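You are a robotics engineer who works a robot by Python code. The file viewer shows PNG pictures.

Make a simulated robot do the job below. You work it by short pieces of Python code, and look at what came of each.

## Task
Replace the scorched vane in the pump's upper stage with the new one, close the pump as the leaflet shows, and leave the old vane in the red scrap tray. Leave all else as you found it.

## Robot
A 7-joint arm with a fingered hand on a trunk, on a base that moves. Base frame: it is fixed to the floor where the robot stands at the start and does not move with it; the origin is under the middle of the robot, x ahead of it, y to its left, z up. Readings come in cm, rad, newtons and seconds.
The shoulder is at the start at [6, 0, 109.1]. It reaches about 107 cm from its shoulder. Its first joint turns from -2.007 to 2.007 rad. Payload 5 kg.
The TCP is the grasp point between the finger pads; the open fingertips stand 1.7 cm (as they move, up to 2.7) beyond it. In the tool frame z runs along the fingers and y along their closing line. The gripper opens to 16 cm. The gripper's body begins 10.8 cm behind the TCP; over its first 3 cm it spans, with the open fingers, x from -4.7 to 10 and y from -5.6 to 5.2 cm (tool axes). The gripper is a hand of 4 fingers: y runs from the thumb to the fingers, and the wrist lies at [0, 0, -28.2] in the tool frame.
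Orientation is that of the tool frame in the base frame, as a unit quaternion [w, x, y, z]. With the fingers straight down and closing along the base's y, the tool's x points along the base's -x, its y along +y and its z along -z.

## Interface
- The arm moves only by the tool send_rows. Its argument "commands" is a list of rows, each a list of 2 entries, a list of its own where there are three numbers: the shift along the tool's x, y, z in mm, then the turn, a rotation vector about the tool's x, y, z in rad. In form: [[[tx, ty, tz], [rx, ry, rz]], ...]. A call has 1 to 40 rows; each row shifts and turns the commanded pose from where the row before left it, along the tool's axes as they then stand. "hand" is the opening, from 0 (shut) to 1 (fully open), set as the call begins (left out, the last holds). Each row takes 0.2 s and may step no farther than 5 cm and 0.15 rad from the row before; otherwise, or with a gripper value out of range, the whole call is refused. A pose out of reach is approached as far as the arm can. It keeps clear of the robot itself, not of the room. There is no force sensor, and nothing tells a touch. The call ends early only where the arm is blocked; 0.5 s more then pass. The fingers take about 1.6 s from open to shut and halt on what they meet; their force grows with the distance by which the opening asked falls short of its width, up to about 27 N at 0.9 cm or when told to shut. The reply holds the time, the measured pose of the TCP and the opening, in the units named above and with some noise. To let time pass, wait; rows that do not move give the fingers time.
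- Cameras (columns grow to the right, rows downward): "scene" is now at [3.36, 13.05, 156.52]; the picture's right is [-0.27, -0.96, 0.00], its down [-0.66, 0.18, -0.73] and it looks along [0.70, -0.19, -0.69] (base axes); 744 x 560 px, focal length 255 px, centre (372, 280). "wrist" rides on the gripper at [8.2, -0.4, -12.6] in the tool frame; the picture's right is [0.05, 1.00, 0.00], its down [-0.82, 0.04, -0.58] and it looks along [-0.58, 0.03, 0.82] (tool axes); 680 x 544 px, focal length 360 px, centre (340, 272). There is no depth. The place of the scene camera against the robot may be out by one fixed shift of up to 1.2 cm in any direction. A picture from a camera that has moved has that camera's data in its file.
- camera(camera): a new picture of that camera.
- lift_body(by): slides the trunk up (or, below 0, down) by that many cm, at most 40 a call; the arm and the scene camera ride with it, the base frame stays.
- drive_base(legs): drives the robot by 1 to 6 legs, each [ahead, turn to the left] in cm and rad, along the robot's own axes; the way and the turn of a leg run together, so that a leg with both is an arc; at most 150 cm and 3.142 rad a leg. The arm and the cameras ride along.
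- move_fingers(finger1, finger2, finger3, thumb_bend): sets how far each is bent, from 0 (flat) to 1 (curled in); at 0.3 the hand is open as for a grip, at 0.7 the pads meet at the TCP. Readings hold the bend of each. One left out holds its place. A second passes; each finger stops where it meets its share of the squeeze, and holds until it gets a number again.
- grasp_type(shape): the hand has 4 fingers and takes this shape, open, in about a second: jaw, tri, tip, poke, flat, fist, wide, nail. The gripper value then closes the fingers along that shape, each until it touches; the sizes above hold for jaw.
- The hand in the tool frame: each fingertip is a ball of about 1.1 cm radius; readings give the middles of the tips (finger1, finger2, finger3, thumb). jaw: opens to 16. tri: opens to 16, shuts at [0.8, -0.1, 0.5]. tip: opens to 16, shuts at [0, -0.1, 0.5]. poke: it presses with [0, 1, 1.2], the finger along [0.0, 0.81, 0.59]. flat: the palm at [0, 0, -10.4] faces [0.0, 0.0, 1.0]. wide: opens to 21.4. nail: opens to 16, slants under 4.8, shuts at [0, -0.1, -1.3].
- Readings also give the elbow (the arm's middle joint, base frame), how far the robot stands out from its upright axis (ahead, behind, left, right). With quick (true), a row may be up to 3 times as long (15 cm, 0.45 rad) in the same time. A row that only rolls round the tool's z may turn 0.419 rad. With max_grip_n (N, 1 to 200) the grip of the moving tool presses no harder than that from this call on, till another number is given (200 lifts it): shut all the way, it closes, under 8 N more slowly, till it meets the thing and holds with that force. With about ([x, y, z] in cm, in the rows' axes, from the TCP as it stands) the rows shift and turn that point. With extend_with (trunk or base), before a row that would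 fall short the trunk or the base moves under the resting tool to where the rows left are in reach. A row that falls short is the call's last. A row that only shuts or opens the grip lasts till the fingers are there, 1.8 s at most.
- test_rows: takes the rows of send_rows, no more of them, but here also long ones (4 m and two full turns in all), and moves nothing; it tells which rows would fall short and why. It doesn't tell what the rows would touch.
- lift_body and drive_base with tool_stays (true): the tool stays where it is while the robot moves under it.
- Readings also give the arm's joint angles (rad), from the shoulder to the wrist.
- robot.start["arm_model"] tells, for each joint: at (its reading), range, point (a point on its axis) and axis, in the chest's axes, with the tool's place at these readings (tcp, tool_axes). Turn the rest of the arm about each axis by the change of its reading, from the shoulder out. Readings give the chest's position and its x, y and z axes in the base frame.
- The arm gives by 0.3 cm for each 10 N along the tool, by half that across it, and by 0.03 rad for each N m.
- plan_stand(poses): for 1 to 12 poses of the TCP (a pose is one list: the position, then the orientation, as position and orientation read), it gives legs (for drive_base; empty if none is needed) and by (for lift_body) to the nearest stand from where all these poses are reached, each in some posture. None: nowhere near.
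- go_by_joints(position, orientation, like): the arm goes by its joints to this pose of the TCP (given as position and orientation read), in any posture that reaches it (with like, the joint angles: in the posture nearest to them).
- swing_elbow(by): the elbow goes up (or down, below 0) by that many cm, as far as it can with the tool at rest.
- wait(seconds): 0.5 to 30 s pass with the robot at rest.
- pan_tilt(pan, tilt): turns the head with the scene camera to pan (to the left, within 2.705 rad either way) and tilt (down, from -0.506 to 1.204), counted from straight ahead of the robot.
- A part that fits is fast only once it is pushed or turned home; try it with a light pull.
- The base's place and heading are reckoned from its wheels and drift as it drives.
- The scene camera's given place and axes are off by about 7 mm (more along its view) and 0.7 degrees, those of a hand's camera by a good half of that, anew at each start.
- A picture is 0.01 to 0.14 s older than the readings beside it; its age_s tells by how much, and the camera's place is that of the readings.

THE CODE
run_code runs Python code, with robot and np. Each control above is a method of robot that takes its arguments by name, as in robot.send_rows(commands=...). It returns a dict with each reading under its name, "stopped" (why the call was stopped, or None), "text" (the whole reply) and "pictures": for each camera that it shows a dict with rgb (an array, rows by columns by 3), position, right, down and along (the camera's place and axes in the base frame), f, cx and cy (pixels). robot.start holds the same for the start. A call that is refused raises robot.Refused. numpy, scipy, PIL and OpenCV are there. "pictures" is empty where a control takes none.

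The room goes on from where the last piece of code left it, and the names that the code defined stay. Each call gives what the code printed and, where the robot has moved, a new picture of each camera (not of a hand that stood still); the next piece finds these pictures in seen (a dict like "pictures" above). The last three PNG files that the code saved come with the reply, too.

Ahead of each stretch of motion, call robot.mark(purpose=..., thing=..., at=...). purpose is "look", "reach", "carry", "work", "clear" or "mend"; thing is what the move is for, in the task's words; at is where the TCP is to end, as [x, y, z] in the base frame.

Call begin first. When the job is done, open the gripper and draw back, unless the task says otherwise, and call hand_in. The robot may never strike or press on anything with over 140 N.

Request:
begin()

```text
The code runs in /workdir/runs/start0.
t: 0.0
position: [43.64, -25.27, 112.03]
orientation: [0.001, 0.0, 1.0, 0.0]
gripper_width: 16.0
shape: jaw
bend: [0.3, 0.3, 0.3, 0.3]
fingertips: [[3.03, 8.96, 0.74], [-0.03, 9.05, 0.67], [-3.0, 8.99, 0.72], [-0.05, -9.2, 0.4]]
joint angles: [0.51, 0.066, -0.086, 1.789, -0.442, 1.531, -2.616]
elbow: [11.51, -3.5, 147.62]
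trunk travel left (down, up): [-70.0, 29.0]
robot x, y, heading: [0.05, -0.23, 0.005]
stands out: [50.2, 30.2, 34.5, 36.1]
chest position: [-0.08, -0.04, 109.03]
chest axes: [[1.0, 0.0, 0.0], [0.0, 1.0, 0.0], [0.0, 0.0, 1.0]]
head pan, tilt: [-0.271, 0.759]
at 0 s; pictures: scene, wrist
```

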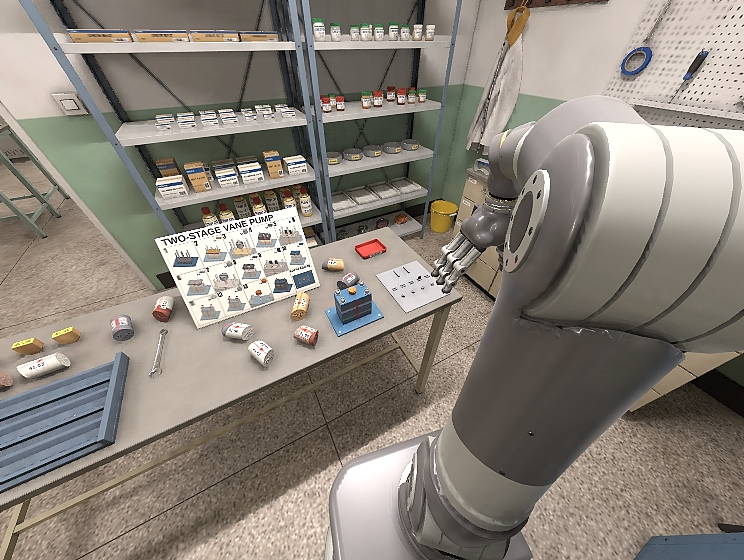

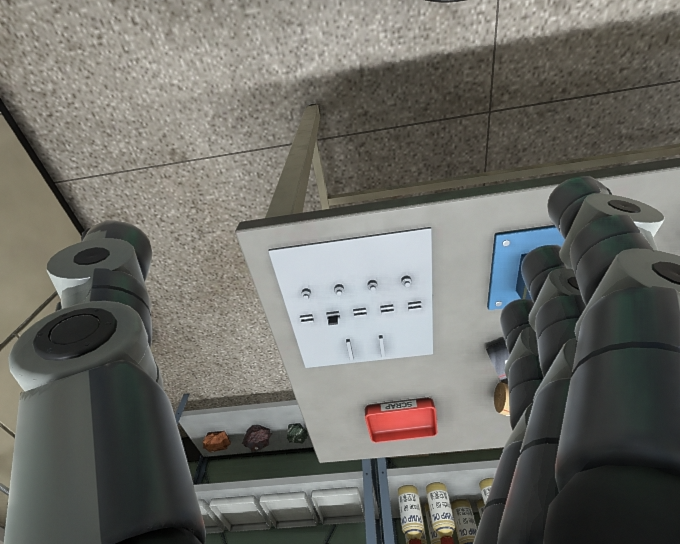

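```python
from PIL import Image
import cv2, json
s=robot.start
print([k for k in s])
for k in s:
    if k not in('pictures','text'): print(k, s[k])
for c,p in s['pictures'].items():
    print(c,{k:(v if k!='rgb' else v.shape) for k,v in p.items()})
def crop(p,x0,y0,x1,y1,sc,name):
    im=Image.fromarray(p['rgb'][y0:y1,x0:x1]).resize((int((x1-x0)*sc),int((y1-y0)*sc)),Image.LANCZOS); im.save(name)
P=s['pictures']
crop(P['scene'],145,195,335,340,6,'a.png')
crop(P['scene'],280,225,480,360,6,'b.png')
crop(P['wrist'],250,200,580,460,3.5,'c.png')
```

```text
['stopped', 'text', 't', 'position', 'orientation', 'gripper_width', 'shape', 'bend', 'fingertips', 'joint angles', 'elbow', 'trunk travel left (down, up)', 'robot x, y, heading', 'stands out', 'chest position', 'chest axes', 'head pan, tilt', 'pictures', 'arm_model']
stopped None
t 0.0
position [43.64, -25.27, 112.03]
orientation [0.001, 0.0, 1.0, 0.0]
gripper_width 16.0
shape jaw
bend [0.3, 0.3, 0.3, 0.3]
fingertips [[3.03, 8.96, 0.74], [-0.03, 9.05, 0.67], [-3.0, 8.99, 0.72], [-0.05, -9.2, 0.4]]
joint angles [0.51, 0.066, -0.086, 1.789, -0.442, 1.531, -2.616]
elbow [11.51, -3.5, 147.62]
trunk travel left (down, up) [-70.0, 29.0]
robot x, y, heading [0.05, -0.23, 0.005]
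stands out [50.2, 30.2, 34.5, 36.1]
chest position [-0.08, -0.04, 109.03]
chest axes [[1.0, 0.0, 0.0], [0.0, 1.0, 0.0], [0.0, 0.0, 1.0]]
head pan, tilt [-0.271, 0.759]
arm_model {'at': [0.50999, 0.06615, -0.08622, 1.78949, -0.44192, 1.52978, -2.6159], 'range': [[-1.95477, 1.95477], [-0.31416, 2.70526], [-2.56563, 2.56563], [0.03491, 2.56563], [-2.86234, 2.86234], [-2.86234, 2.86234], [-3.00197, 3.00197]], 'point': [[6.0, 0.0, -9.99], [6.0, 0.0, 0.01], [6.67, -0.37, 11.59], [11.49, -3.46, 38.35], [22.41, -10.86, 38.61], [43.61, -25.3, 31.11], [43.61, -25.3, 24.11]], 'axis': [[0.0, 0.0, -1.0], [0.4881, 0.8728, 0.0], [0.0577, -0.0323, 0.9978], [0.5613, 0.8276, -0.0057], [0.7934, -0.5401, -0.2808], [0.749, 0.4343, -0.5004], [-0.0001, -0.0003, -1.0]], 'slides': [False, False, False, False, False, False, False], 'tcp': [43.61, -25.31, 2.93], 'tool_axes': [[-1.0, 0.0, 0.0001], [0.0, 1.0, -0.0003], [-0.0001, -0.0003, -1.0]]}
scene {'position': array([  3.36,  13.05, 156.52]), 'right': array([-0.268 , -0.9634,  0.    ]), 'down': array([-0.6627,  0.1843, -0.7258]), 'along': array([ 0.6993, -0.1945, -0.6879]), 'f': 254.6, 'cx': 372.0, 'cy': 280.0, 'age_s': 0.04, 'rgb': (560, 744, 3)}
wrist {'position': array([ 35.5 , -25.71, 124.53]), 'right': array([-0.0522,  0.9987, -0.0013]), 'down': array([0.816 , 0.0435, 0.5764]), 'along': array([ 0.5757,  0.029 , -0.8172]), 'f': 360.4, 'cx': 340.0, 'cy': 272.0, 'age_s': 0.035, 'rgb': (544, 680, 3)}
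at 0 s; pictures: a.png, b.png, c.png
```

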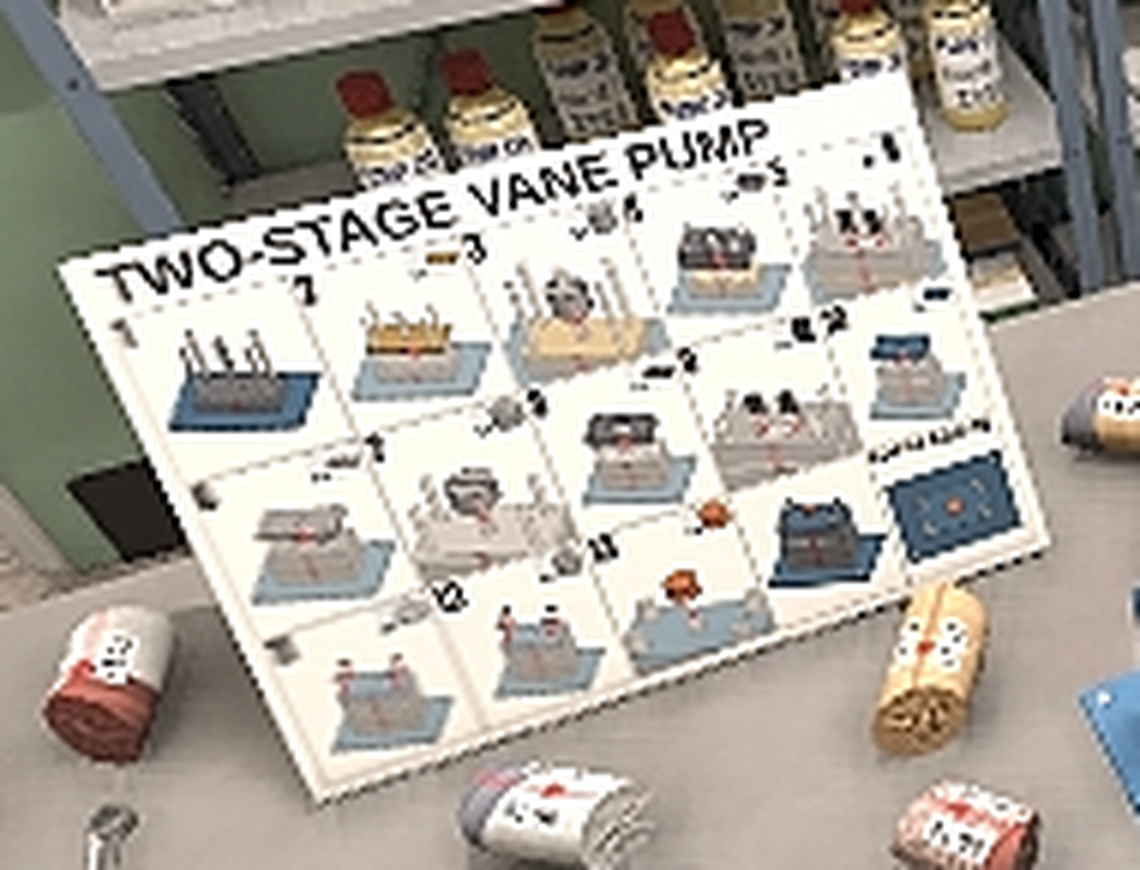

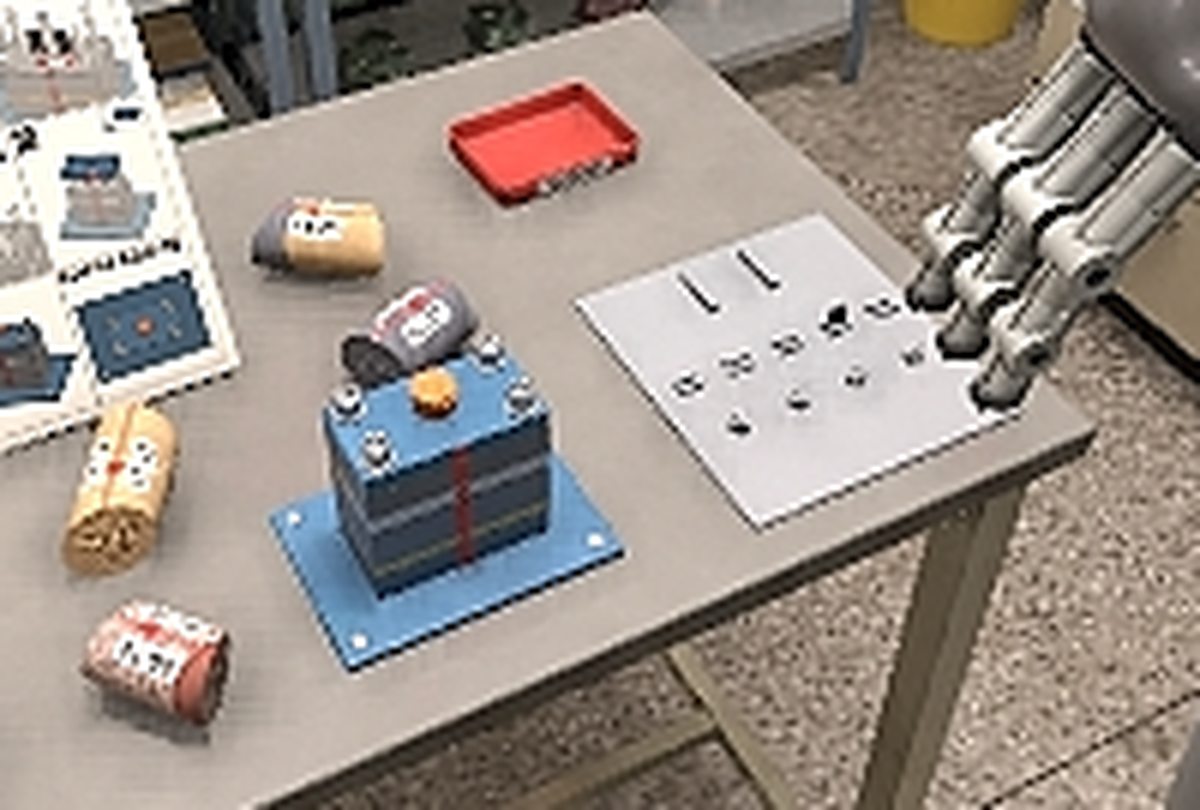

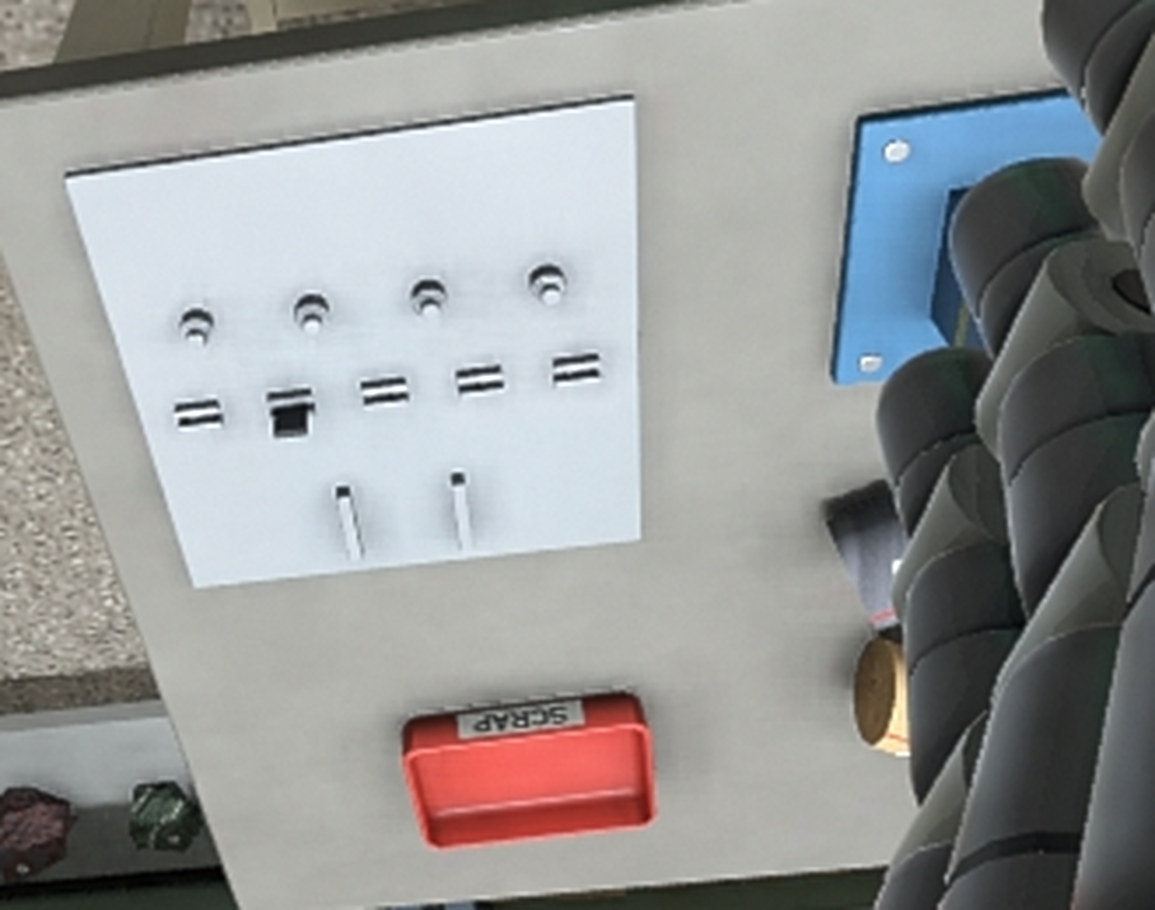

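```python
from scipy.spatial.transform import Rotation as Rot
np.set_printoptions(precision=3,suppress=True,linewidth=150)
def ray(p,u,v):
    d=p['along']+p['right']*(u-p['cx'])/p['f']+p['down']*(v-p['cy'])/p['f']
    return np.array(p['position'],float),d/np.linalg.norm(d)
def tri(obs):
    A=np.zeros((3,3));b=np.zeros(3);L=[]
    for p,u,v in obs:
        o,d=ray(p,u,v);M=np.eye(3)-np.outer(d,d);A+=M;b+=M@o;L.append((o,M))
    x=np.linalg.solve(A,b)
    return x,[round(float(np.linalg.norm(M@(x-o))),2) for o,M in L]
def onz(p,u,v,z):
    o,d=ray(p,u,v);return o+d*(z-o[2])/d[2]
def proj(p,X):
    d=np.array(X,float)-p['position'];z=d@p['along']
    return np.array([p['cx']+p['f']*(d@p['right'])/z,p['cy']+p['f']*(d@p['down'])/z]).T
S0,W0=P['scene'],P['wrist']
sb=lambda x,y:(S0,280+x/6,225+y/6)
wc=lambda x,y:(W0,250+x/3.5,200+y/3.5)
print('board near-left',tri([sb(760,527),wc(634,97)]))
print('board far-left',tri([sb(576,300),wc(640,539)]))
print('board far-right',tri([sb(820,214),wc(195,587)]))
print('table corner',tri([sb(1095,430),(W0,237,230)]))
print('table far corner',tri([sb(643,10),(W0,319,462)]))
print('base bolt',tri([sb(595,540),wc(897,151)]))
print('base corner',tri([sb(625,548),wc(860,118)]))
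print('vane',tri([sb(838,315),wc(291,425)]))
```

```text
board near-left (array([ 55.131, -13.956,  86.599]), [0.1, 0.1])
board far-left (array([77.21 , -9.192, 86.257]), [0.0, 0.0])
board far-right (array([ 81.331, -28.838,  86.332]), [0.03, 0.03])
table corner (array([ 56.853, -37.   ,  86.39 ]), [0.03, 0.03])
table far corner (array([114.28 , -26.163,  84.343]), [0.11, 0.11])
base bolt (array([56.789, -4.377, 86.568]), [0.07, 0.07])
base corner (array([55.757, -5.928, 86.414]), [0.03, 0.03])
vane (array([ 69.52 , -24.923,  87.942]), [0.08, 0.08])
at 0 s; pictures: none, as the robot has not moved
```

```python
sa=lambda x,y:(S0,145+x/6,195+y/6)
for n,(x,y) in dict(base_nl=(352,668),base_fl=(270,514),base_nr=(625,548)).items(): print(n,onz(*sb(x,y),86.5))
for n,(x,y) in dict(bodyNL=(380,597),bodyNR=(548,530),bodyFL=(340,530)).items(): print(n,onz(*sb(x,y),86.5))
for z in (93,94,95,96,97,98):
  print(z,[onz(*sb(x,y),z) for x,y in [(365,487),(552,413),(323,412),(435,390)]])
print('leaflet bottom',onz(*sa(318,803),86),onz(*sa(1052,545),86))
for z in (100,105,110,115): print(z,onz(*sa(58,262),z),onz(*sa(908,68),z))
print('tray',[onz(*sb(x,y),88) for x,y in [(447,130),(580,82),(640,135),(505,190)]])
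print('edge',onz(S0,0,497,86),onz(S0,462,296,86))
print('rolls',[onz(S0,u,v,88) for u,v in [(332,265),(348,280),(301,306),(306,335),(261,353),(238,332),(164,308),(122,327)]])
print('pins',[onz(*wc(x,y),86.3) for x,y in [(197,325),(311,310),(428,297),(546,283)]])
print('slots',[onz(*wc(x,y),86.6) for x,y in [(198,413),(290,403),(385,391),(480,379),(576,368)]])
print('posts',[onz(*wc(x,y),86.3) for x,y in [(343,490),(458,477)]])
```

```text
base_nl [51.863 10.773 86.5  ]
base_fl [63.773 13.551 86.5  ]
base_nr [55.726 -5.903 86.5  ]
bodyNL [56.097  8.425 86.5  ]
bodyNR [58.204 -1.961 86.5  ]
bodyFL [61.468  9.77  86.5  ]
93 [array([58.675,  8.25 , 93.   ]), array([61.287, -3.062, 93.   ]), array([64.874,  9.538, 93.   ]), array([64.875,  2.989, 93.   ])]
94 [array([57.804,  8.325, 94.   ]), array([60.375, -2.808, 94.   ]), array([63.905,  9.594, 94.   ]), array([63.907,  3.147, 94.   ])]
95 [array([56.933,  8.401, 95.   ]), array([59.463, -2.554, 95.   ]), array([62.937,  9.649, 95.   ]), array([62.938,  3.306, 95.   ])]
96 [array([56.062,  8.476, 96.   ]), array([58.551, -2.301, 96.   ]), array([61.968,  9.704, 96.   ]), array([61.97 ,  3.464, 96.   ])]
97 [array([55.191,  8.552, 97.   ]), array([57.639, -2.047, 97.   ]), array([61.   ,  9.759, 97.   ]), array([61.002,  3.622, 97.   ])]
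98 [array([54.321,  8.627, 98.   ]), array([56.727, -1.793, 98.   ]), array([60.032,  9.815, 98.   ]), array([60.033,  3.781, 98.   ])]
leaflet bottom [67.762 55.617 86.   ] [77.281 13.573 86.   ]
100 [106.041  72.336 100.   ] [118.163  17.603 100.   ]
105 [ 96.958  67.091 105.   ] [108.007  17.2   105.   ]
110 [ 87.874  61.846 110.   ] [ 97.851  16.797 110.   ]
115 [ 78.79   56.602 115.   ] [ 87.695  16.394 115.   ]
tray [array([96.336, -4.564, 88.   ]), array([ 99.754, -16.047,  88.   ]), array([ 91.818, -18.436,  88.   ]), array([88.078, -6.992, 88.   ])]
edge [31.754 87.009 86.   ] [ 57.479 -37.277  86.   ]
rolls [array([86.251,  7.315, 88.   ]), array([75.532,  2.722, 88.   ]), array([66.875, 21.411, 88.   ]), array([54.109, 20.761, 88.   ]), array([51.242, 34.337, 88.   ]), array([61.134, 41.748, 88.   ]), array([78.81 , 67.746, 88.   ]), array([73.4  , 78.538, 88.   ])]
pins [array([ 66.124, -28.73 ,  86.3  ]), array([ 65.157, -24.364,  86.3  ]), array([ 64.296, -19.951,  86.3  ]), array([ 63.399, -15.575,  86.3  ])]
slots [array([ 70.429, -28.673,  86.6  ]), array([ 69.691, -24.979,  86.6  ]), array([ 68.849, -21.221,  86.6  ]), array([ 68.02 , -17.517,  86.6  ]), array([ 67.252, -13.82 ,  86.6  ])]
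posts [array([ 74.811, -22.506,  86.3  ]), array([ 73.773, -17.686,  86.3  ])]
at 0 s; pictures: none, as the robot has not moved
```

```python
from scipy.spatial.transform import Slerp
import pickle
def q2R(q): return Rot.from_quat([q[1],q[2],q[3],q[0]])
def R2q(R): x,y,z,w=R.as_quat(); return [w,x,y,z]
RD=Rot.from_matrix(np.diag([-1.,1,-1]))
def ori(yaw,pitch=0,roll=0):
    # yaw about base z (deg); pitch>0 swings the fingers away from the camera side (forward); roll about the tool's x
    return Rot.from_euler('z',yaw,degrees=True)*Rot.from_euler('y',-pitch,degrees=True)*Rot.from_euler('x',roll,degrees=True)*RD
class St: pass
st=St(); st.p=np.array([43.62,-25.29,112.0]); st.R=RD; st.last=robot.start
LOG=[]
def rows_for(way,p0=None,R0=None):
    p=st.p.copy() if p0 is None else p0; R=st.R if R0 is None else R0; out=[]
    for (pn,Rn) in way:
        out.append([[float(a) for a in R.inv().apply(pn-p)*10],[float(a) for a in (R.inv()*Rn).as_rotvec()]]); p,R=pn,Rn
    return out
def seg(p0,R0,p1,R1,v=3.0,w=0.12,ease=True):
    p0=np.array(p0,float);p1=np.array(p1,float)
    d=np.linalg.norm(p1-p0); rv=(R0.inv()*R1).as_rotvec(); a=np.linalg.norm(rv)
    k=1.25 if ease else 1
    n=max(1,int(np.ceil(k*max(d/v,a/w)-1e-9)))
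    t=np.arange(1,n+1)/n
    if ease and n>2: t=0.55*t+0.45*(3*t**2-2*t**3)
    return [(p0+(p1-p0)*s,R0*Rot.from_rotvec(rv*s)) for s in t]
def show(r):
    e=np.array(r['position'])-st.p; er=np.degrees((q2R(r['orientation'])*st.R.inv()).as_rotvec())
    print('t',r['t'],'pos',r['position'],'err',e,'rot err',er,'w',r['gripper_width'],'stopped',r['stopped'])
    print('   tips',r['fingertips'],'j',r['joint angles'])
def send(way,**kw):
    r=robot.send_rows(commands=rows_for(way),**kw)
    st.p,st.R=np.array(way[-1][0],float),way[-1][1]; st.last=r; show(r)
    if r['stopped']: print(r['text'])
    return r
def go(p,R=None,v=3.0,w=0.12,**kw):
    R=st.R if R is None else R
    return send(seg(st.p,st.R,p,R,v,w),**kw)
def snap(name=None,cam='wrist',n=1):
    ims=[];pos=[];rs=[]
    for i in range(n):
        r=robot.camera(camera=cam); p=r['pictures'][cam]; ims.append(p['rgb'].astype(np.float32)); rs.append(r)
    p=dict(p); p['rgb']=np.clip(np.mean(ims,0)+.5,0,255).astype(np.uint8)
    for k in ('position','right','down','along'): p[k]=np.mean([r['pictures'][cam][k] for r in rs],0)
    if 'position' in rs[0]:
        p['tp']=np.mean([r['position'] for r in rs],0); p['tR']=Rot.concatenate([q2R(r['orientation']) for r in rs]).mean()
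        p['tips']=np.mean([r['fingertips'] for r in rs],0)
    p['cp']=st.p.copy(); p['cR']=st.R
    if name: PIC[name]=p
    return p
PIC={'S0':S0,'W0':W0}
r=robot.camera(camera='wrist'); print(r['text'], list(r))
robot.mark(purpose='look',thing='leaflet',at=[69,28,111])
r=go([55,2.5,107],ori(13))
print(list(r['pictures']))
p=snap('w1',n=4)
crop(p,180,120,500,420,3.5,'a.png')
```

```text
taken ['stopped', 'text', 'taken', 'pictures']
t 3.1 pos [54.95, 2.49, 107.0] err [-0.05 -0.01  0.  ] rot err [-0.341 -0.039 -0.029] w 16.0 stopped None
   tips [[2.97, 9.0, 0.57], [-0.07, 8.99, 0.58], [-2.95, 9.01, 0.64], [-0.05, -9.2, 0.4]] j [0.129, 0.192, 0.208, 1.77, -0.447, 1.401, -2.101]
[]
at 3 s; pictures: scene, wrist, a.png
```

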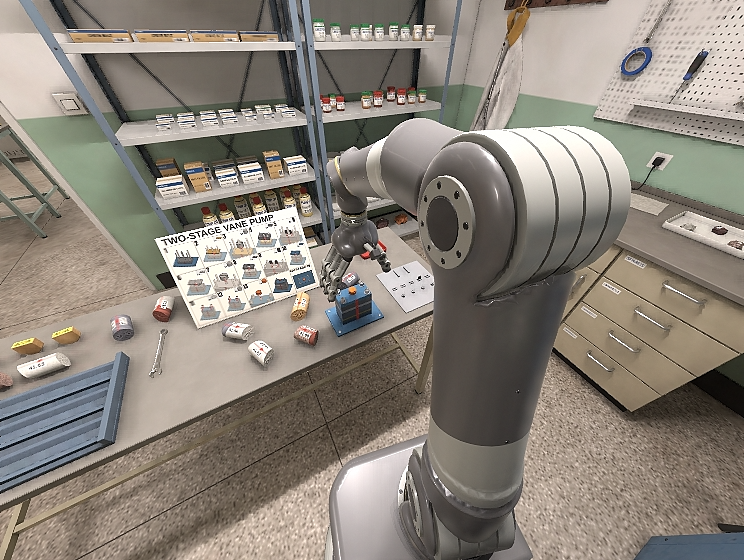

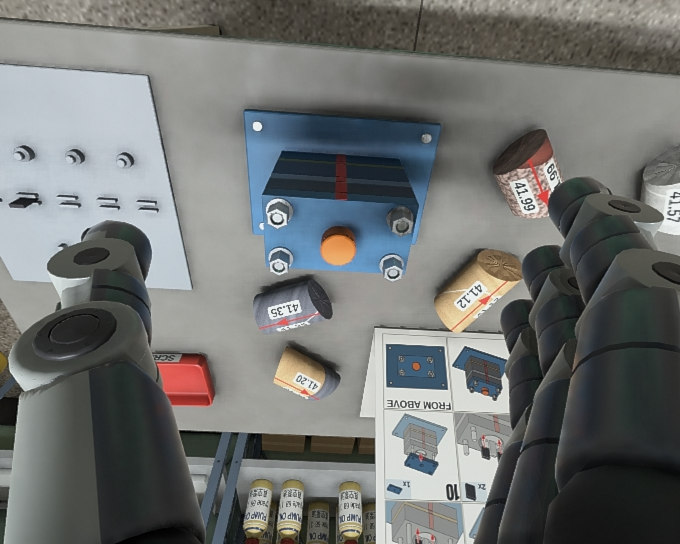

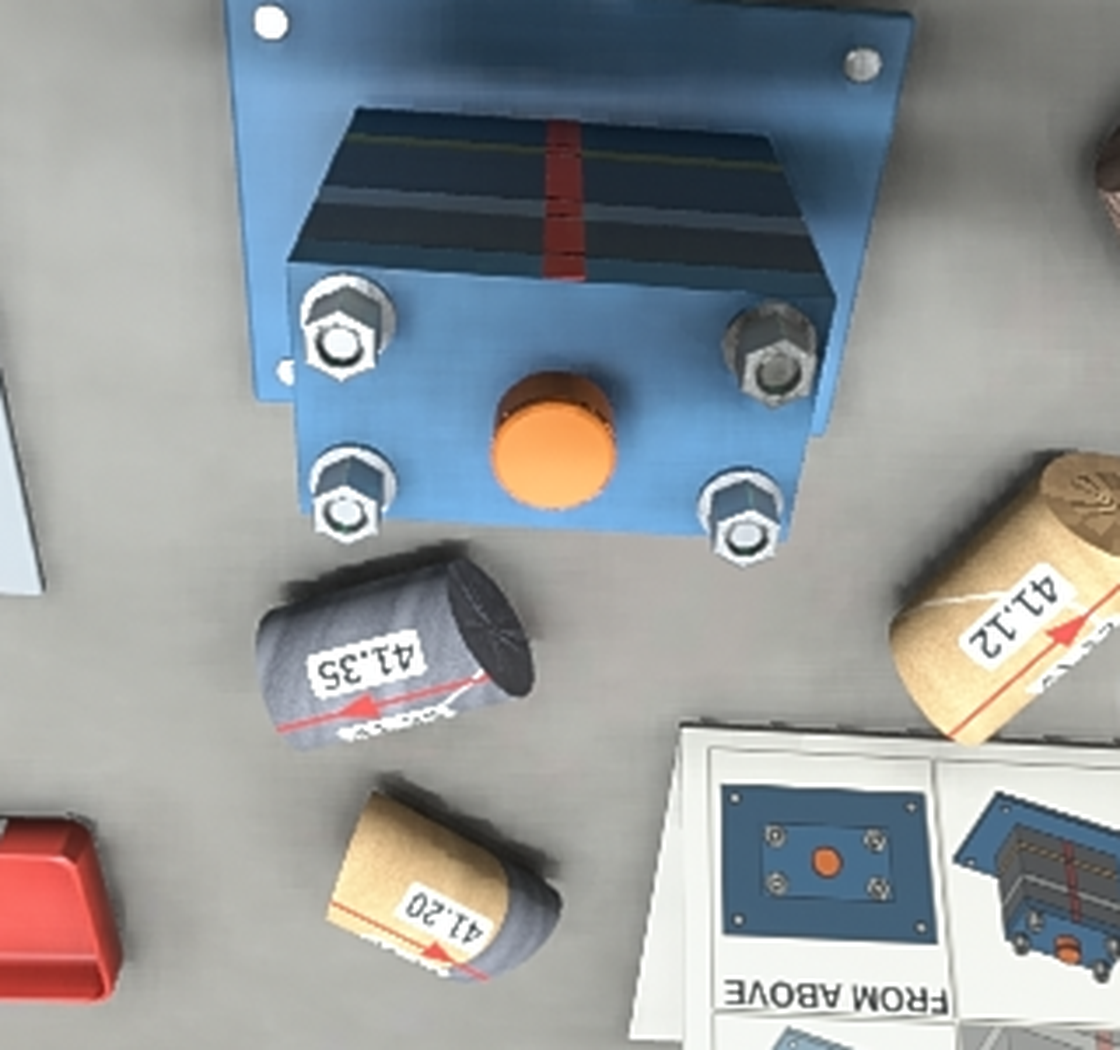

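```python
print(robot.camera(camera='wrist')['taken'])
for i in range(4):
    p=robot.camera(camera='wrist')['pictures']['wrist']; print(p['position'],p['right'],p['along'],p['age_s'])
def camtool(p,tp,tR):
    return tR.inv().apply(p['position']-tp), np.array([tR.inv().apply(p[k]) for k in('right','down','along')])
print(camtool(W0,np.array(robot.start['position']),q2R(robot.start['orientation'])))
print(camtool(PIC['w1'],np.array(st.last['position']),q2R(st.last['orientation'])))
CT,CA=camtool(PIC['w1'],np.array(st.last['position']),q2R(st.last['orientation']))
def virt(tp,tR):
    return dict(position=np.array(tp)+tR.apply(CT),right=tR.apply(CA[0]),down=tR.apply(CA[1]),along=tR.apply(CA[2]),f=360.4,cx=340,cy=272)
print(tri([sa(1052,545),(PIC['w1'],375,327)]))
LF=np.array([[67.76,55.6,86],[77.3,13.6,86],[92.8,17,112.5],[83.3,59.2,112.5]])
for tp,pt in [([69,28,110],12),([70,29,110],15),([71,30,110],20),([70,30,108],20)]:
    print(tp,pt,proj(virt(tp,ori(13,pt)),LF).round().tolist())
```

```text
[ 47.26   0.29 119.56] [-0.272  0.962 -0.006] [ 0.557  0.152 -0.817] 0.032
[ 47.26   0.29 119.56] [-0.272  0.962 -0.006] [ 0.557  0.152 -0.817] 0.032
[ 47.26   0.29 119.56] [-0.272  0.962 -0.006] [ 0.557  0.152 -0.817] 0.032
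[ 47.26   0.29 119.56] [-0.272  0.962 -0.006] [ 0.557  0.152 -0.817] 0.032
(array([  8.115,  -0.44 , -12.516]), array([[ 0.052,  0.999,  0.001],
       [-0.817,  0.043, -0.575],
       [-0.574,  0.029,  0.818]]))
(array([  7.996,  -0.493, -12.552]), array([[ 0.049,  0.999,  0.   ],
       [-0.815,  0.04 , -0.578],
       [-0.577,  0.029,  0.816]]))
(array([78.008, 13.555, 85.191]), [0.09, 0.09])
[69, 28, 110] 12 [[616.0, 132.0], [174.0, 107.0], [121.0, 459.0], [662.0, 474.0]]
[70, 29, 110] 15 [[623.0, 105.0], [158.0, 78.0], [111.0, 440.0], [655.0, 455.0]]
[71, 30, 110] 20 [[639.0, 66.0], [136.0, 35.0], [104.0, 414.0], [644.0, 430.0]]
[70, 30, 108] 20 [[638.0, 89.0], [130.0, 59.0], [97.0, 444.0], [644.0, 459.0]]
at 3 s; pictures: none, as the robot has not moved
```

```python
def snap(name=None,cam='wrist',n=1):
    ps=[robot.camera(camera=cam)['pictures'][cam] for i in range(n)]
    p=dict(ps[-1]); p['rgb']=np.clip(np.mean([q['rgb'].astype(np.float32) for q in ps],0)+.5,0,255).astype(np.uint8)
    p['tp']=np.array(st.last['position']); p['tR']=q2R(st.last['orientation']); p['tips']=np.array(st.last['fingertips'])
    p['cp']=st.p.copy(); p['cR']=st.R
    if n>1: p['diff']=float(np.abs(ps[0]['rgb'].astype(float)-ps[1]['rgb']).mean())
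    if name: PIC[name]=p
    return p
PIC['w1'].update(tp=np.array(st.last['position']),tR=q2R(st.last['orientation']),tips=np.array(st.last['fingertips']))
r=go([71,29,110],ori(13,20))
p=snap('w2',n=4); print(p['diff'])
def cropr(p,x0,y0,x1,y1,sc,name):
    im=Image.fromarray(p['rgb'][y0:y1,x0:x1]).resize((int((x1-x0)*sc),int((y1-y0)*sc)),Image.LANCZOS).rotate(180); im.save(name)
cropr(p,100,10,680,450,2.4,'a.png')
```

```text
t 6.2 pos [70.93, 29.06, 110.09] err [-0.07  0.06  0.09] rot err [-0.072  0.063 -0.073] w 16.0 stopped None
   tips [[2.97, 9.0, 0.57], [-0.07, 8.99, 0.58], [-2.95, 9.01, 0.64], [-0.05, -9.2, 0.4]] j [-0.271, 0.525, 0.278, 1.267, -0.602, 1.22, -1.548]
4.651890498846598
at 6 s; pictures: scene, wrist, a.png
```

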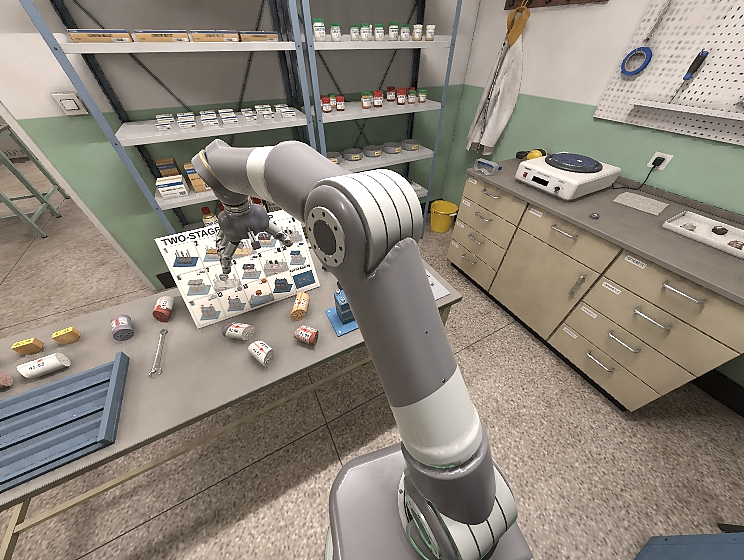

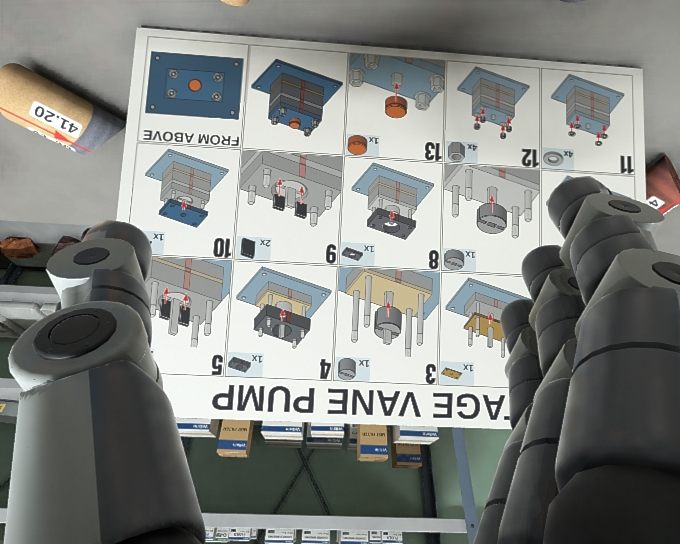

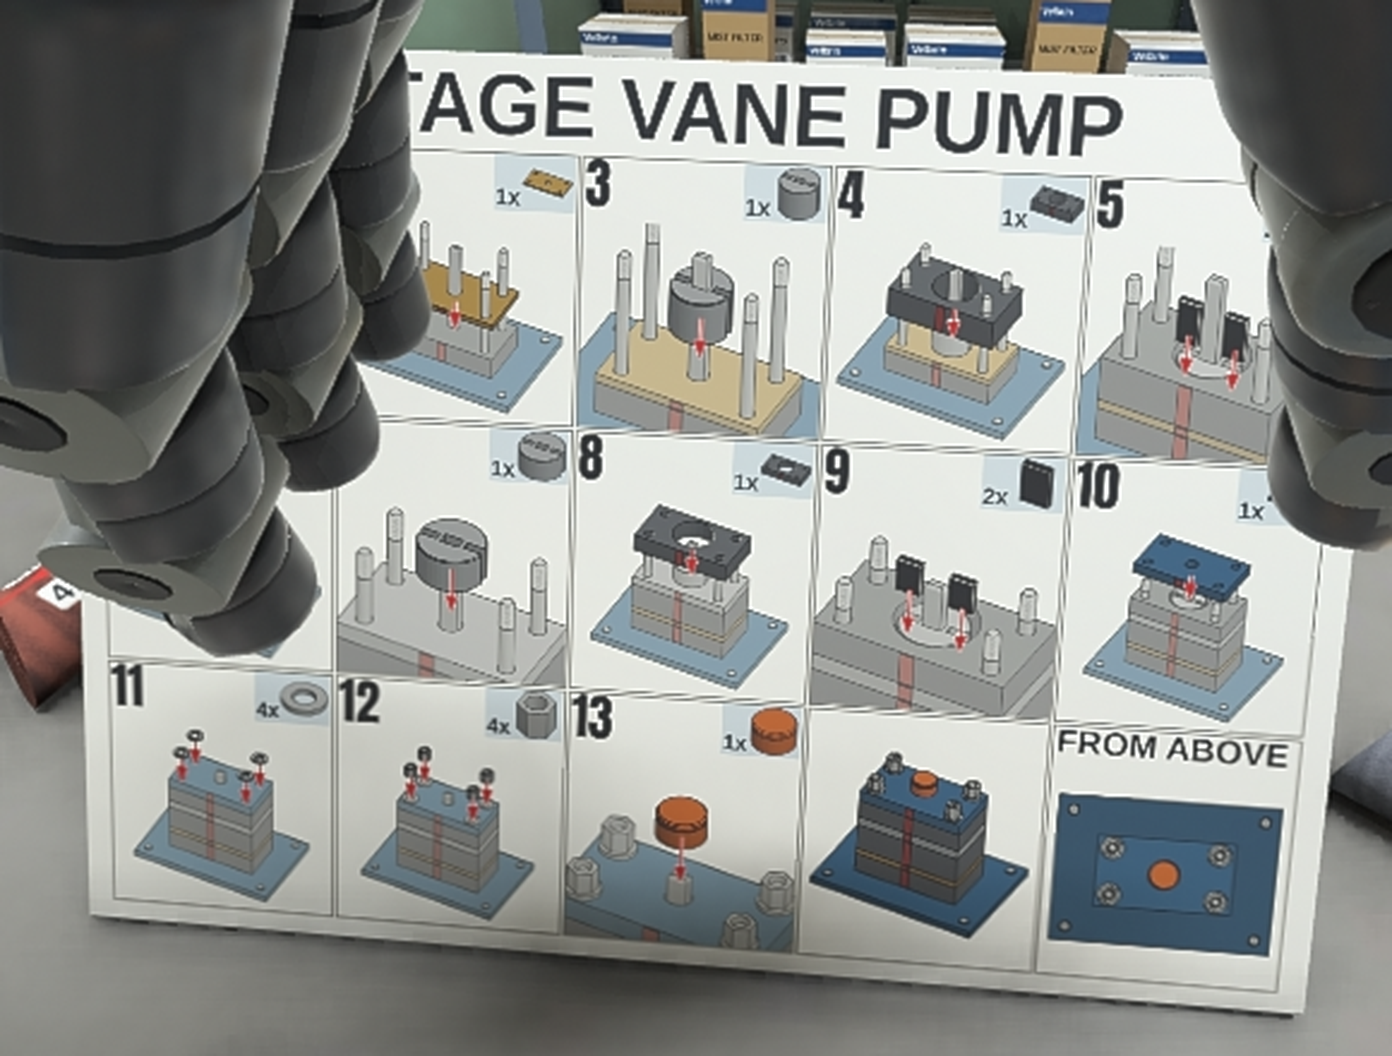

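```python
p=snap('w2',n=16)
cropr(p,125,145,550,275,3.6,'a.png')
cropr(p,340,40,650,180,5,'b.png')
cropr(p,130,30,350,155,6,'c.png')
```

```text
at 6 s; pictures: a.png, b.png, c.png
```

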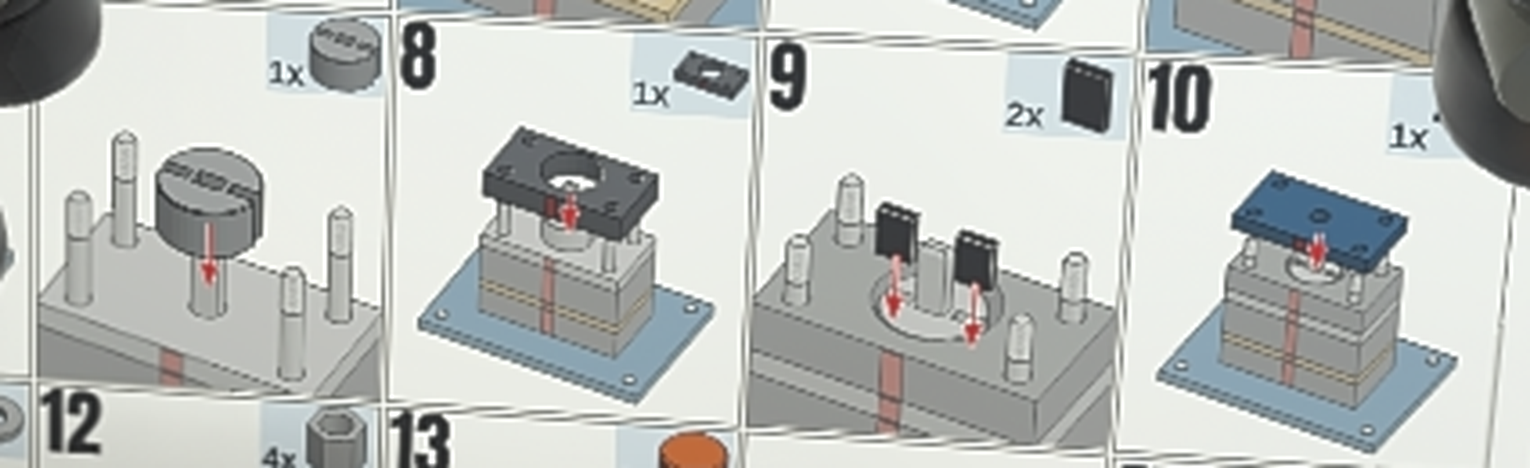

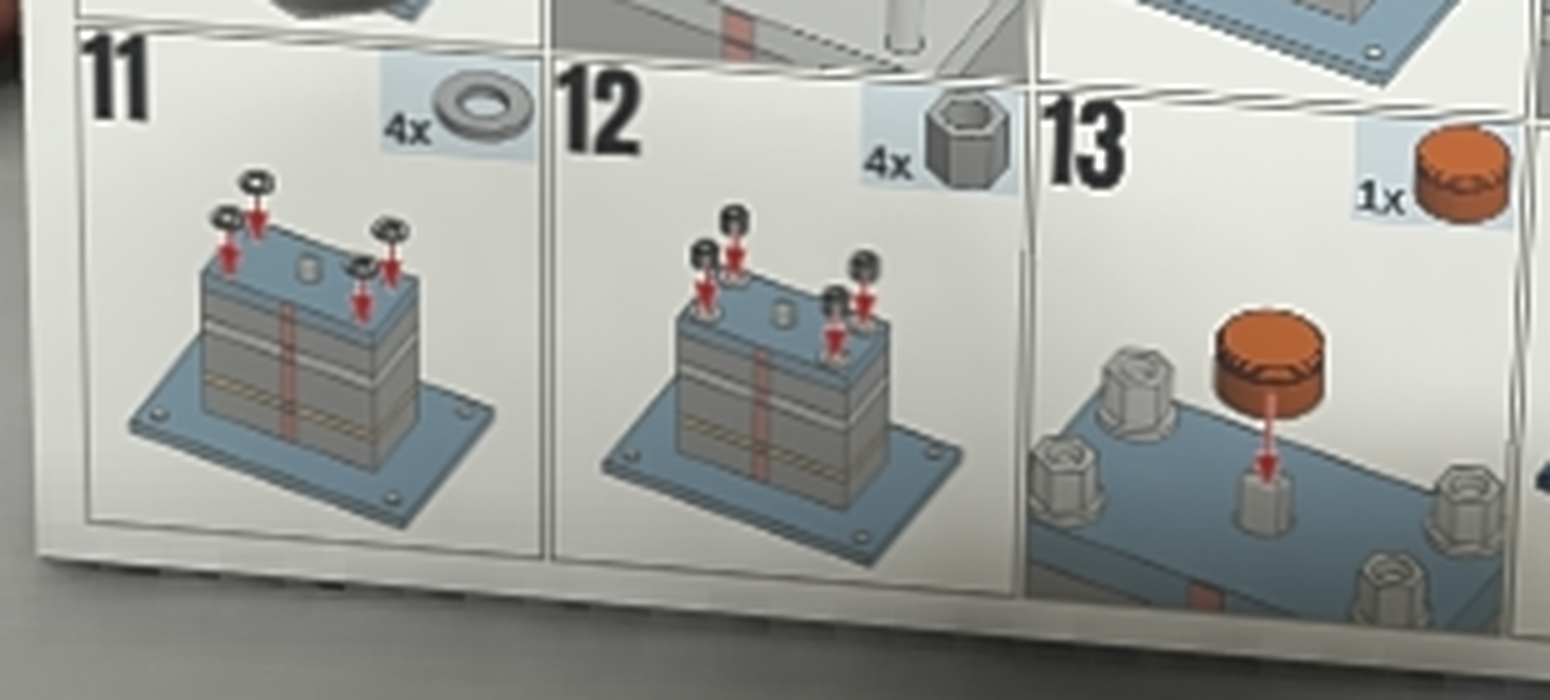

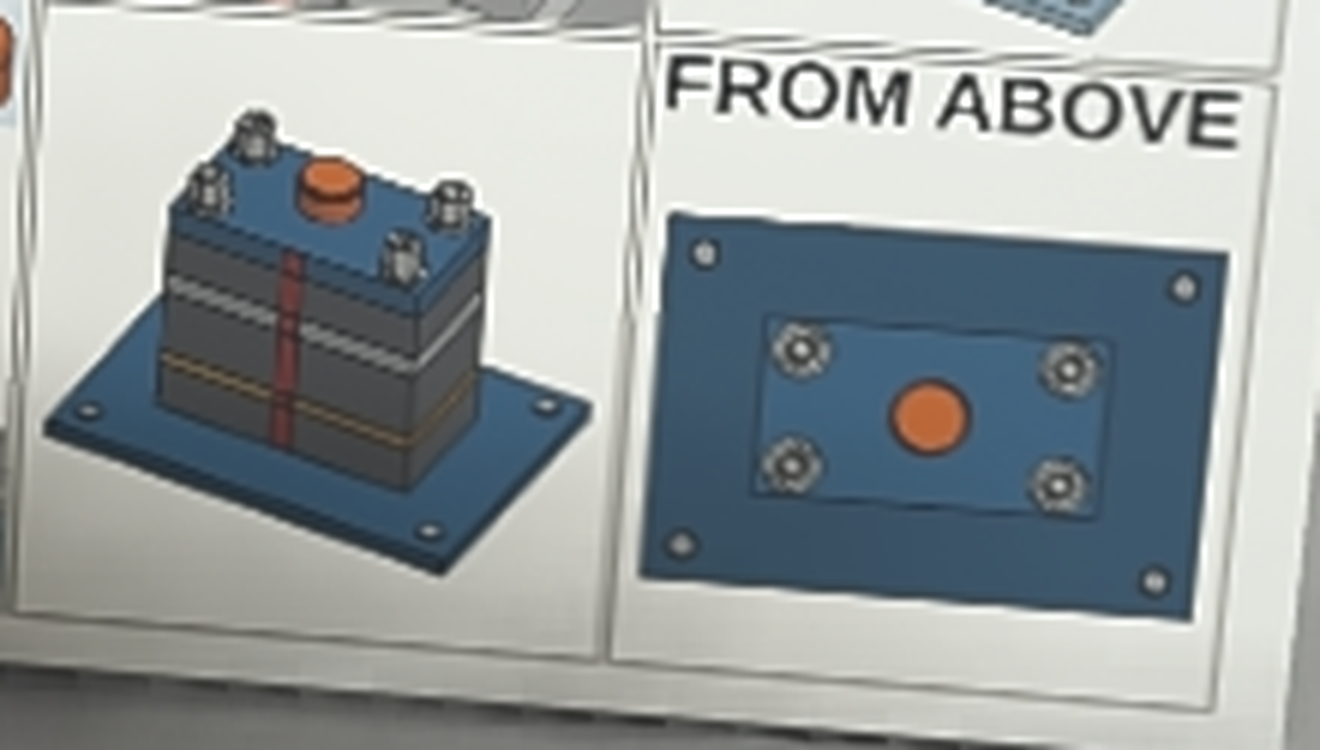

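```python
def zoom(p,x0,y0,x1,y1,sc,name,marks=(),grid=10,gain=None,curves=()):
    x0,y0,x1,y1=int(x0),int(y0),int(x1),int(y1)
    a=p['rgb'] if isinstance(p,dict) else p
    # pixel (i,j) covers [j,j+1]x[i,i+1]; continuous coordinates are used throughout
    im=np.array(Image.fromarray(a).crop((x0,y0,x1,y1)).resize((int((x1-x0)*sc),int((y1-y0)*sc)),Image.BICUBIC))
    if gain: im=(255*(im/255.)**gain).astype(np.uint8)
    im=np.ascontiguousarray(im)
    if grid:
        for x in range(-(-x0//grid)*grid,x1,grid):
            X=int((x-x0)*sc); cv2.line(im,(X,0),(X,8),(255,255,0),1)
            if x%(2*grid)==0: cv2.putText(im,str(x),(X-12,22),0,0.42,(255,255,0),1)
        for y in range(-(-y0//grid)*grid,y1,grid):
            Y=int((y-y0)*sc); cv2.line(im,(0,Y),(8,Y),(255,255,0),1)
            if y%(2*grid)==0: cv2.putText(im,str(y),(10,Y+4),0,0.42,(255,255,0),1)
    for m in marks:
        X,Y=(m[0]-x0)*sc,(m[1]-y0)*sc
        cv2.drawMarker(im,(int(X),int(Y)),(255,0,255),cv2.MARKER_CROSS,9,1)
    for c in curves:
        pts=((np.array(c)-[x0,y0])*sc*16).astype(np.int32)
        cv2.polylines(im,[pts],False,(0,255,0),1,cv2.LINE_AA,4)
    Image.fromarray(im).save(name)
    return im
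W1=PIC['w1']
w1c=lambda x,y:(W1,180+x/3.5,120+y/3.5)
print('cap',tri([sb(435,386),w1c(554,454)]))
print('cover NR',tri([sb(552,413),w1c(289,262)]))
print('cover NL',tri([sb(365,487),w1c(835,296)]))
print('base NR',tri([wc(860,118),(W1,245,111)]),tri([sb(625,548),(W1,245,111)]))
print('bolt NR',tri([wc(897,151),w1c(271,22)]))
print('board NL',tri([wc(634,97),(W1,147.5,75)]),'FL',tri([wc(640,539),(W1,192,289.5)]))
zoom(W1,230,100,450,290,6,'a.png')
zoom(W1,0,120,180,260,7,'b.png')
```

```text
cap (array([60.105,  3.703, 98.159]), [0.06, 0.06])
cover NR (array([58.406, -2.263, 96.158]), [0.0, 0.0])
cover NL (array([56.226,  8.476, 95.833]), [0.02, 0.02])
base NR (array([55.799, -5.936, 86.383]), [0.05, 0.05]) (array([55.872, -5.964, 86.304]), [0.01, 0.01])
bolt NR (array([56.589, -4.636, 87.087]), [0.01, 0.01])
board NL (array([ 55.256, -13.896,  86.542]), [0.01, 0.01]) FL (array([76.756, -9.383, 86.703]), [0.03, 0.03])
at 6 s; pictures: a.png, b.png
```

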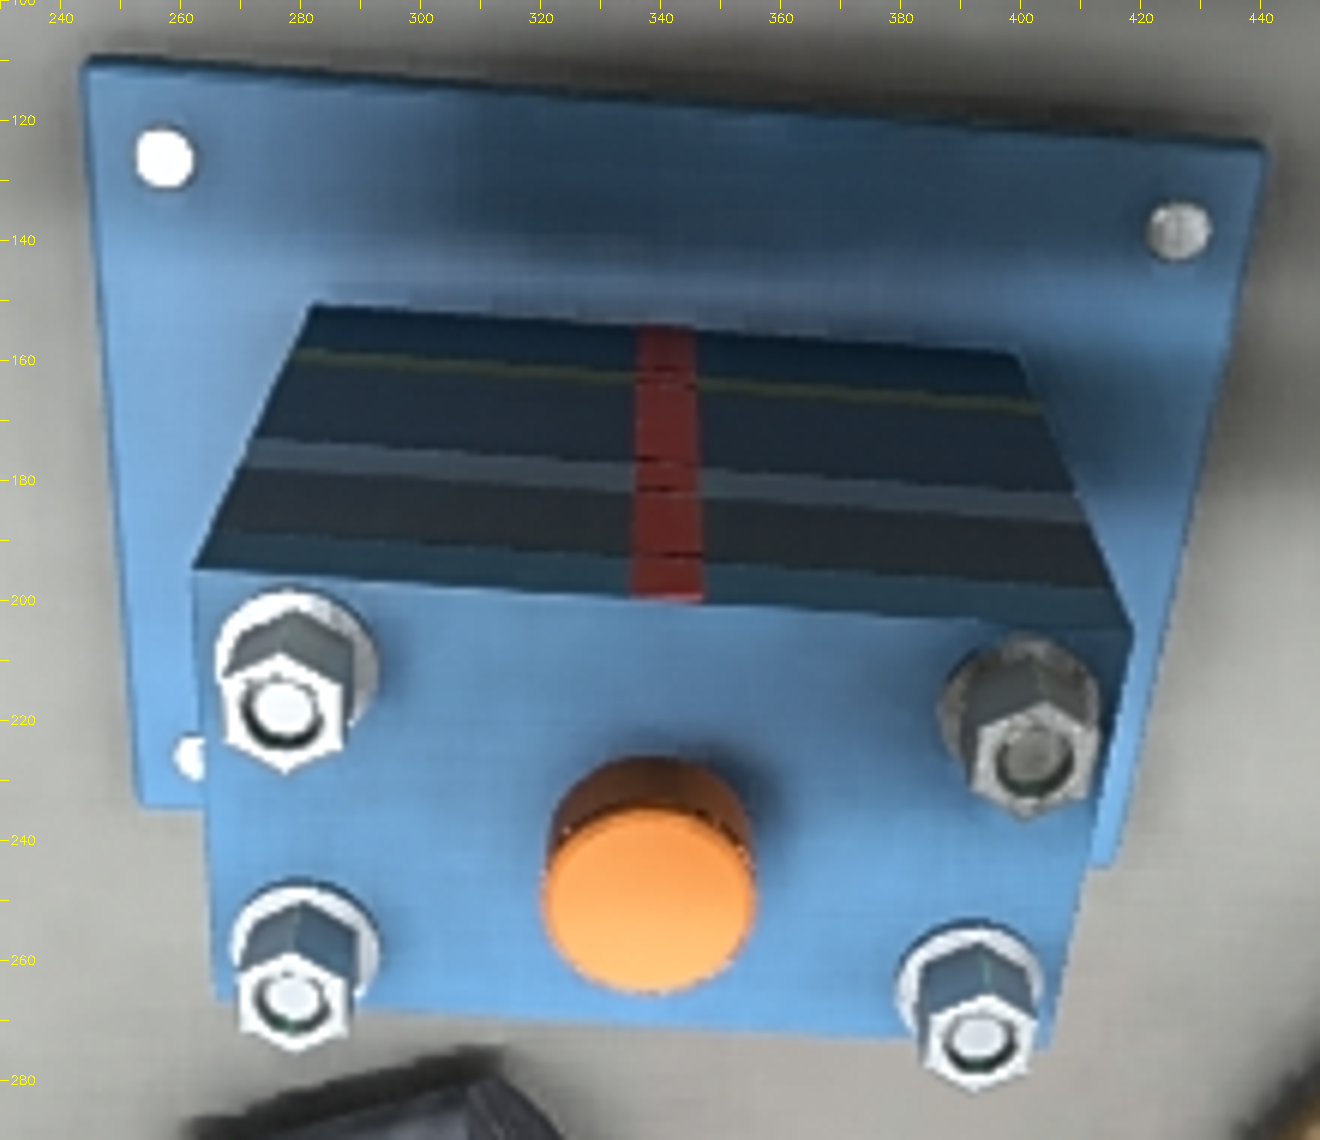

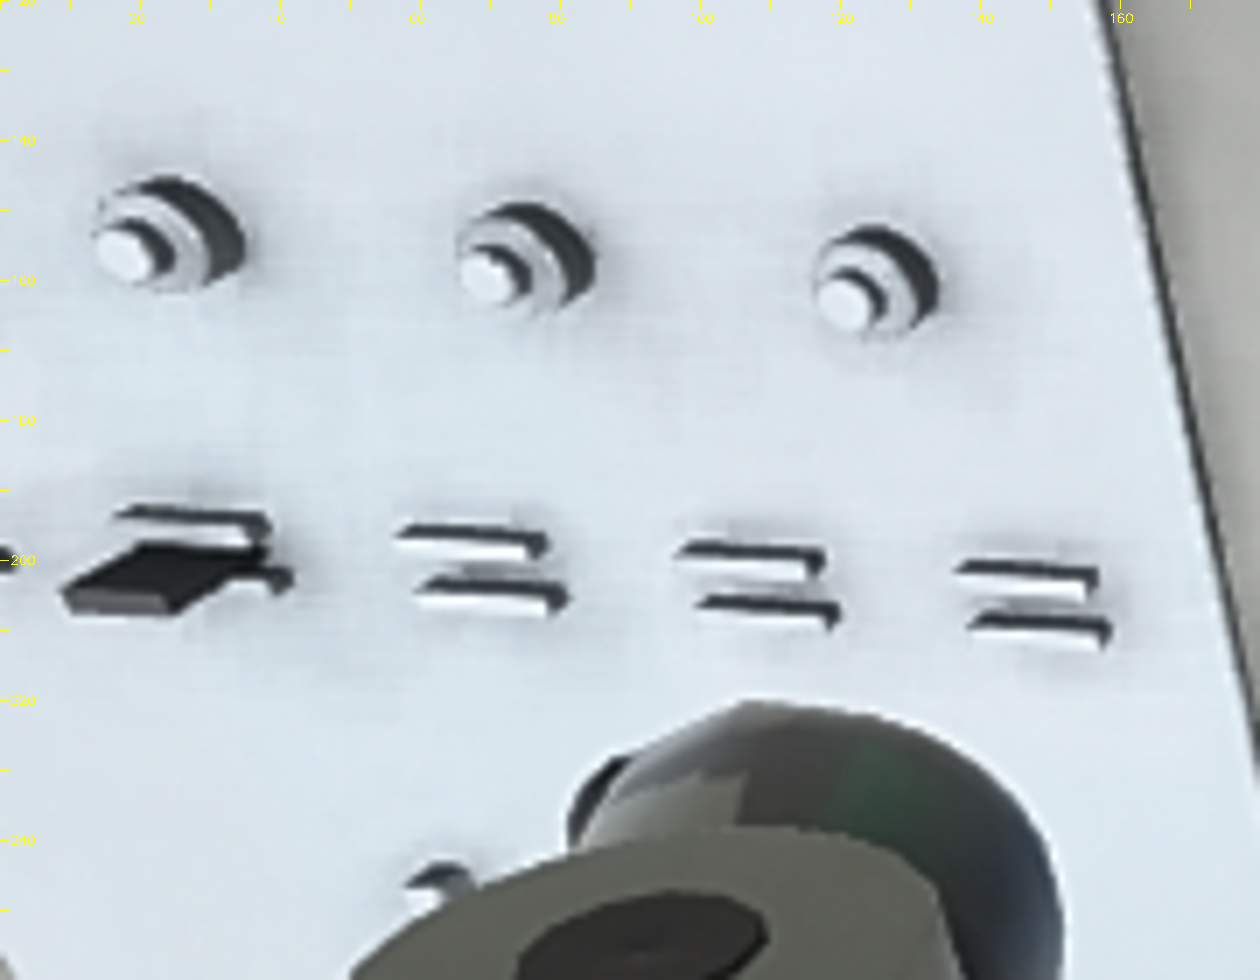

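```python
robot.mark(purpose='reach',thing='orange cap',at=[60.1,3.7,97.8])
r=robot.grasp_type(shape='tip'); st.last=r; show(r)
p=snap('w2tip',n=4)
r=go([60.1,3.7,104],ori(-77),v=3.0,w=0.14,hand=0.28)
p=snap('w3',n=8)
zoom(p,200,40,500,340,4,'a.png')
zoom(snap('s3','scene',8),300,210,420,340,8,'b.png')
```

```text
t 7.1 pos [70.92, 29.05, 110.08] err [-0.08  0.05  0.08] rot err [-0.064 -0.184  0.048] w 16.0 stopped None
   tips [[3.07, 12.43, -1.44], [-0.07, 8.99, 0.58], [-2.93, 12.42, -1.39], [-0.02, -9.25, 0.35]] j [-0.269, 0.524, 0.279, 1.271, -0.6, 1.216, -1.548]
t 10.6 pos [60.19, 3.64, 104.05] err [ 0.09 -0.06  0.05] rot err [-0.    -0.     0.074] w 4.59 stopped None
   tips [[3.06, 12.48, -1.47], [0.0, 3.21, 0.67], [-3.01, 12.48, -1.48], [0.06, -3.5, 0.38]] j [-0.096, 0.34, -0.037, 1.642, -0.374, 1.372, -0.562]
at 11 s; pictures: scene, wrist, a.png, b.png
```

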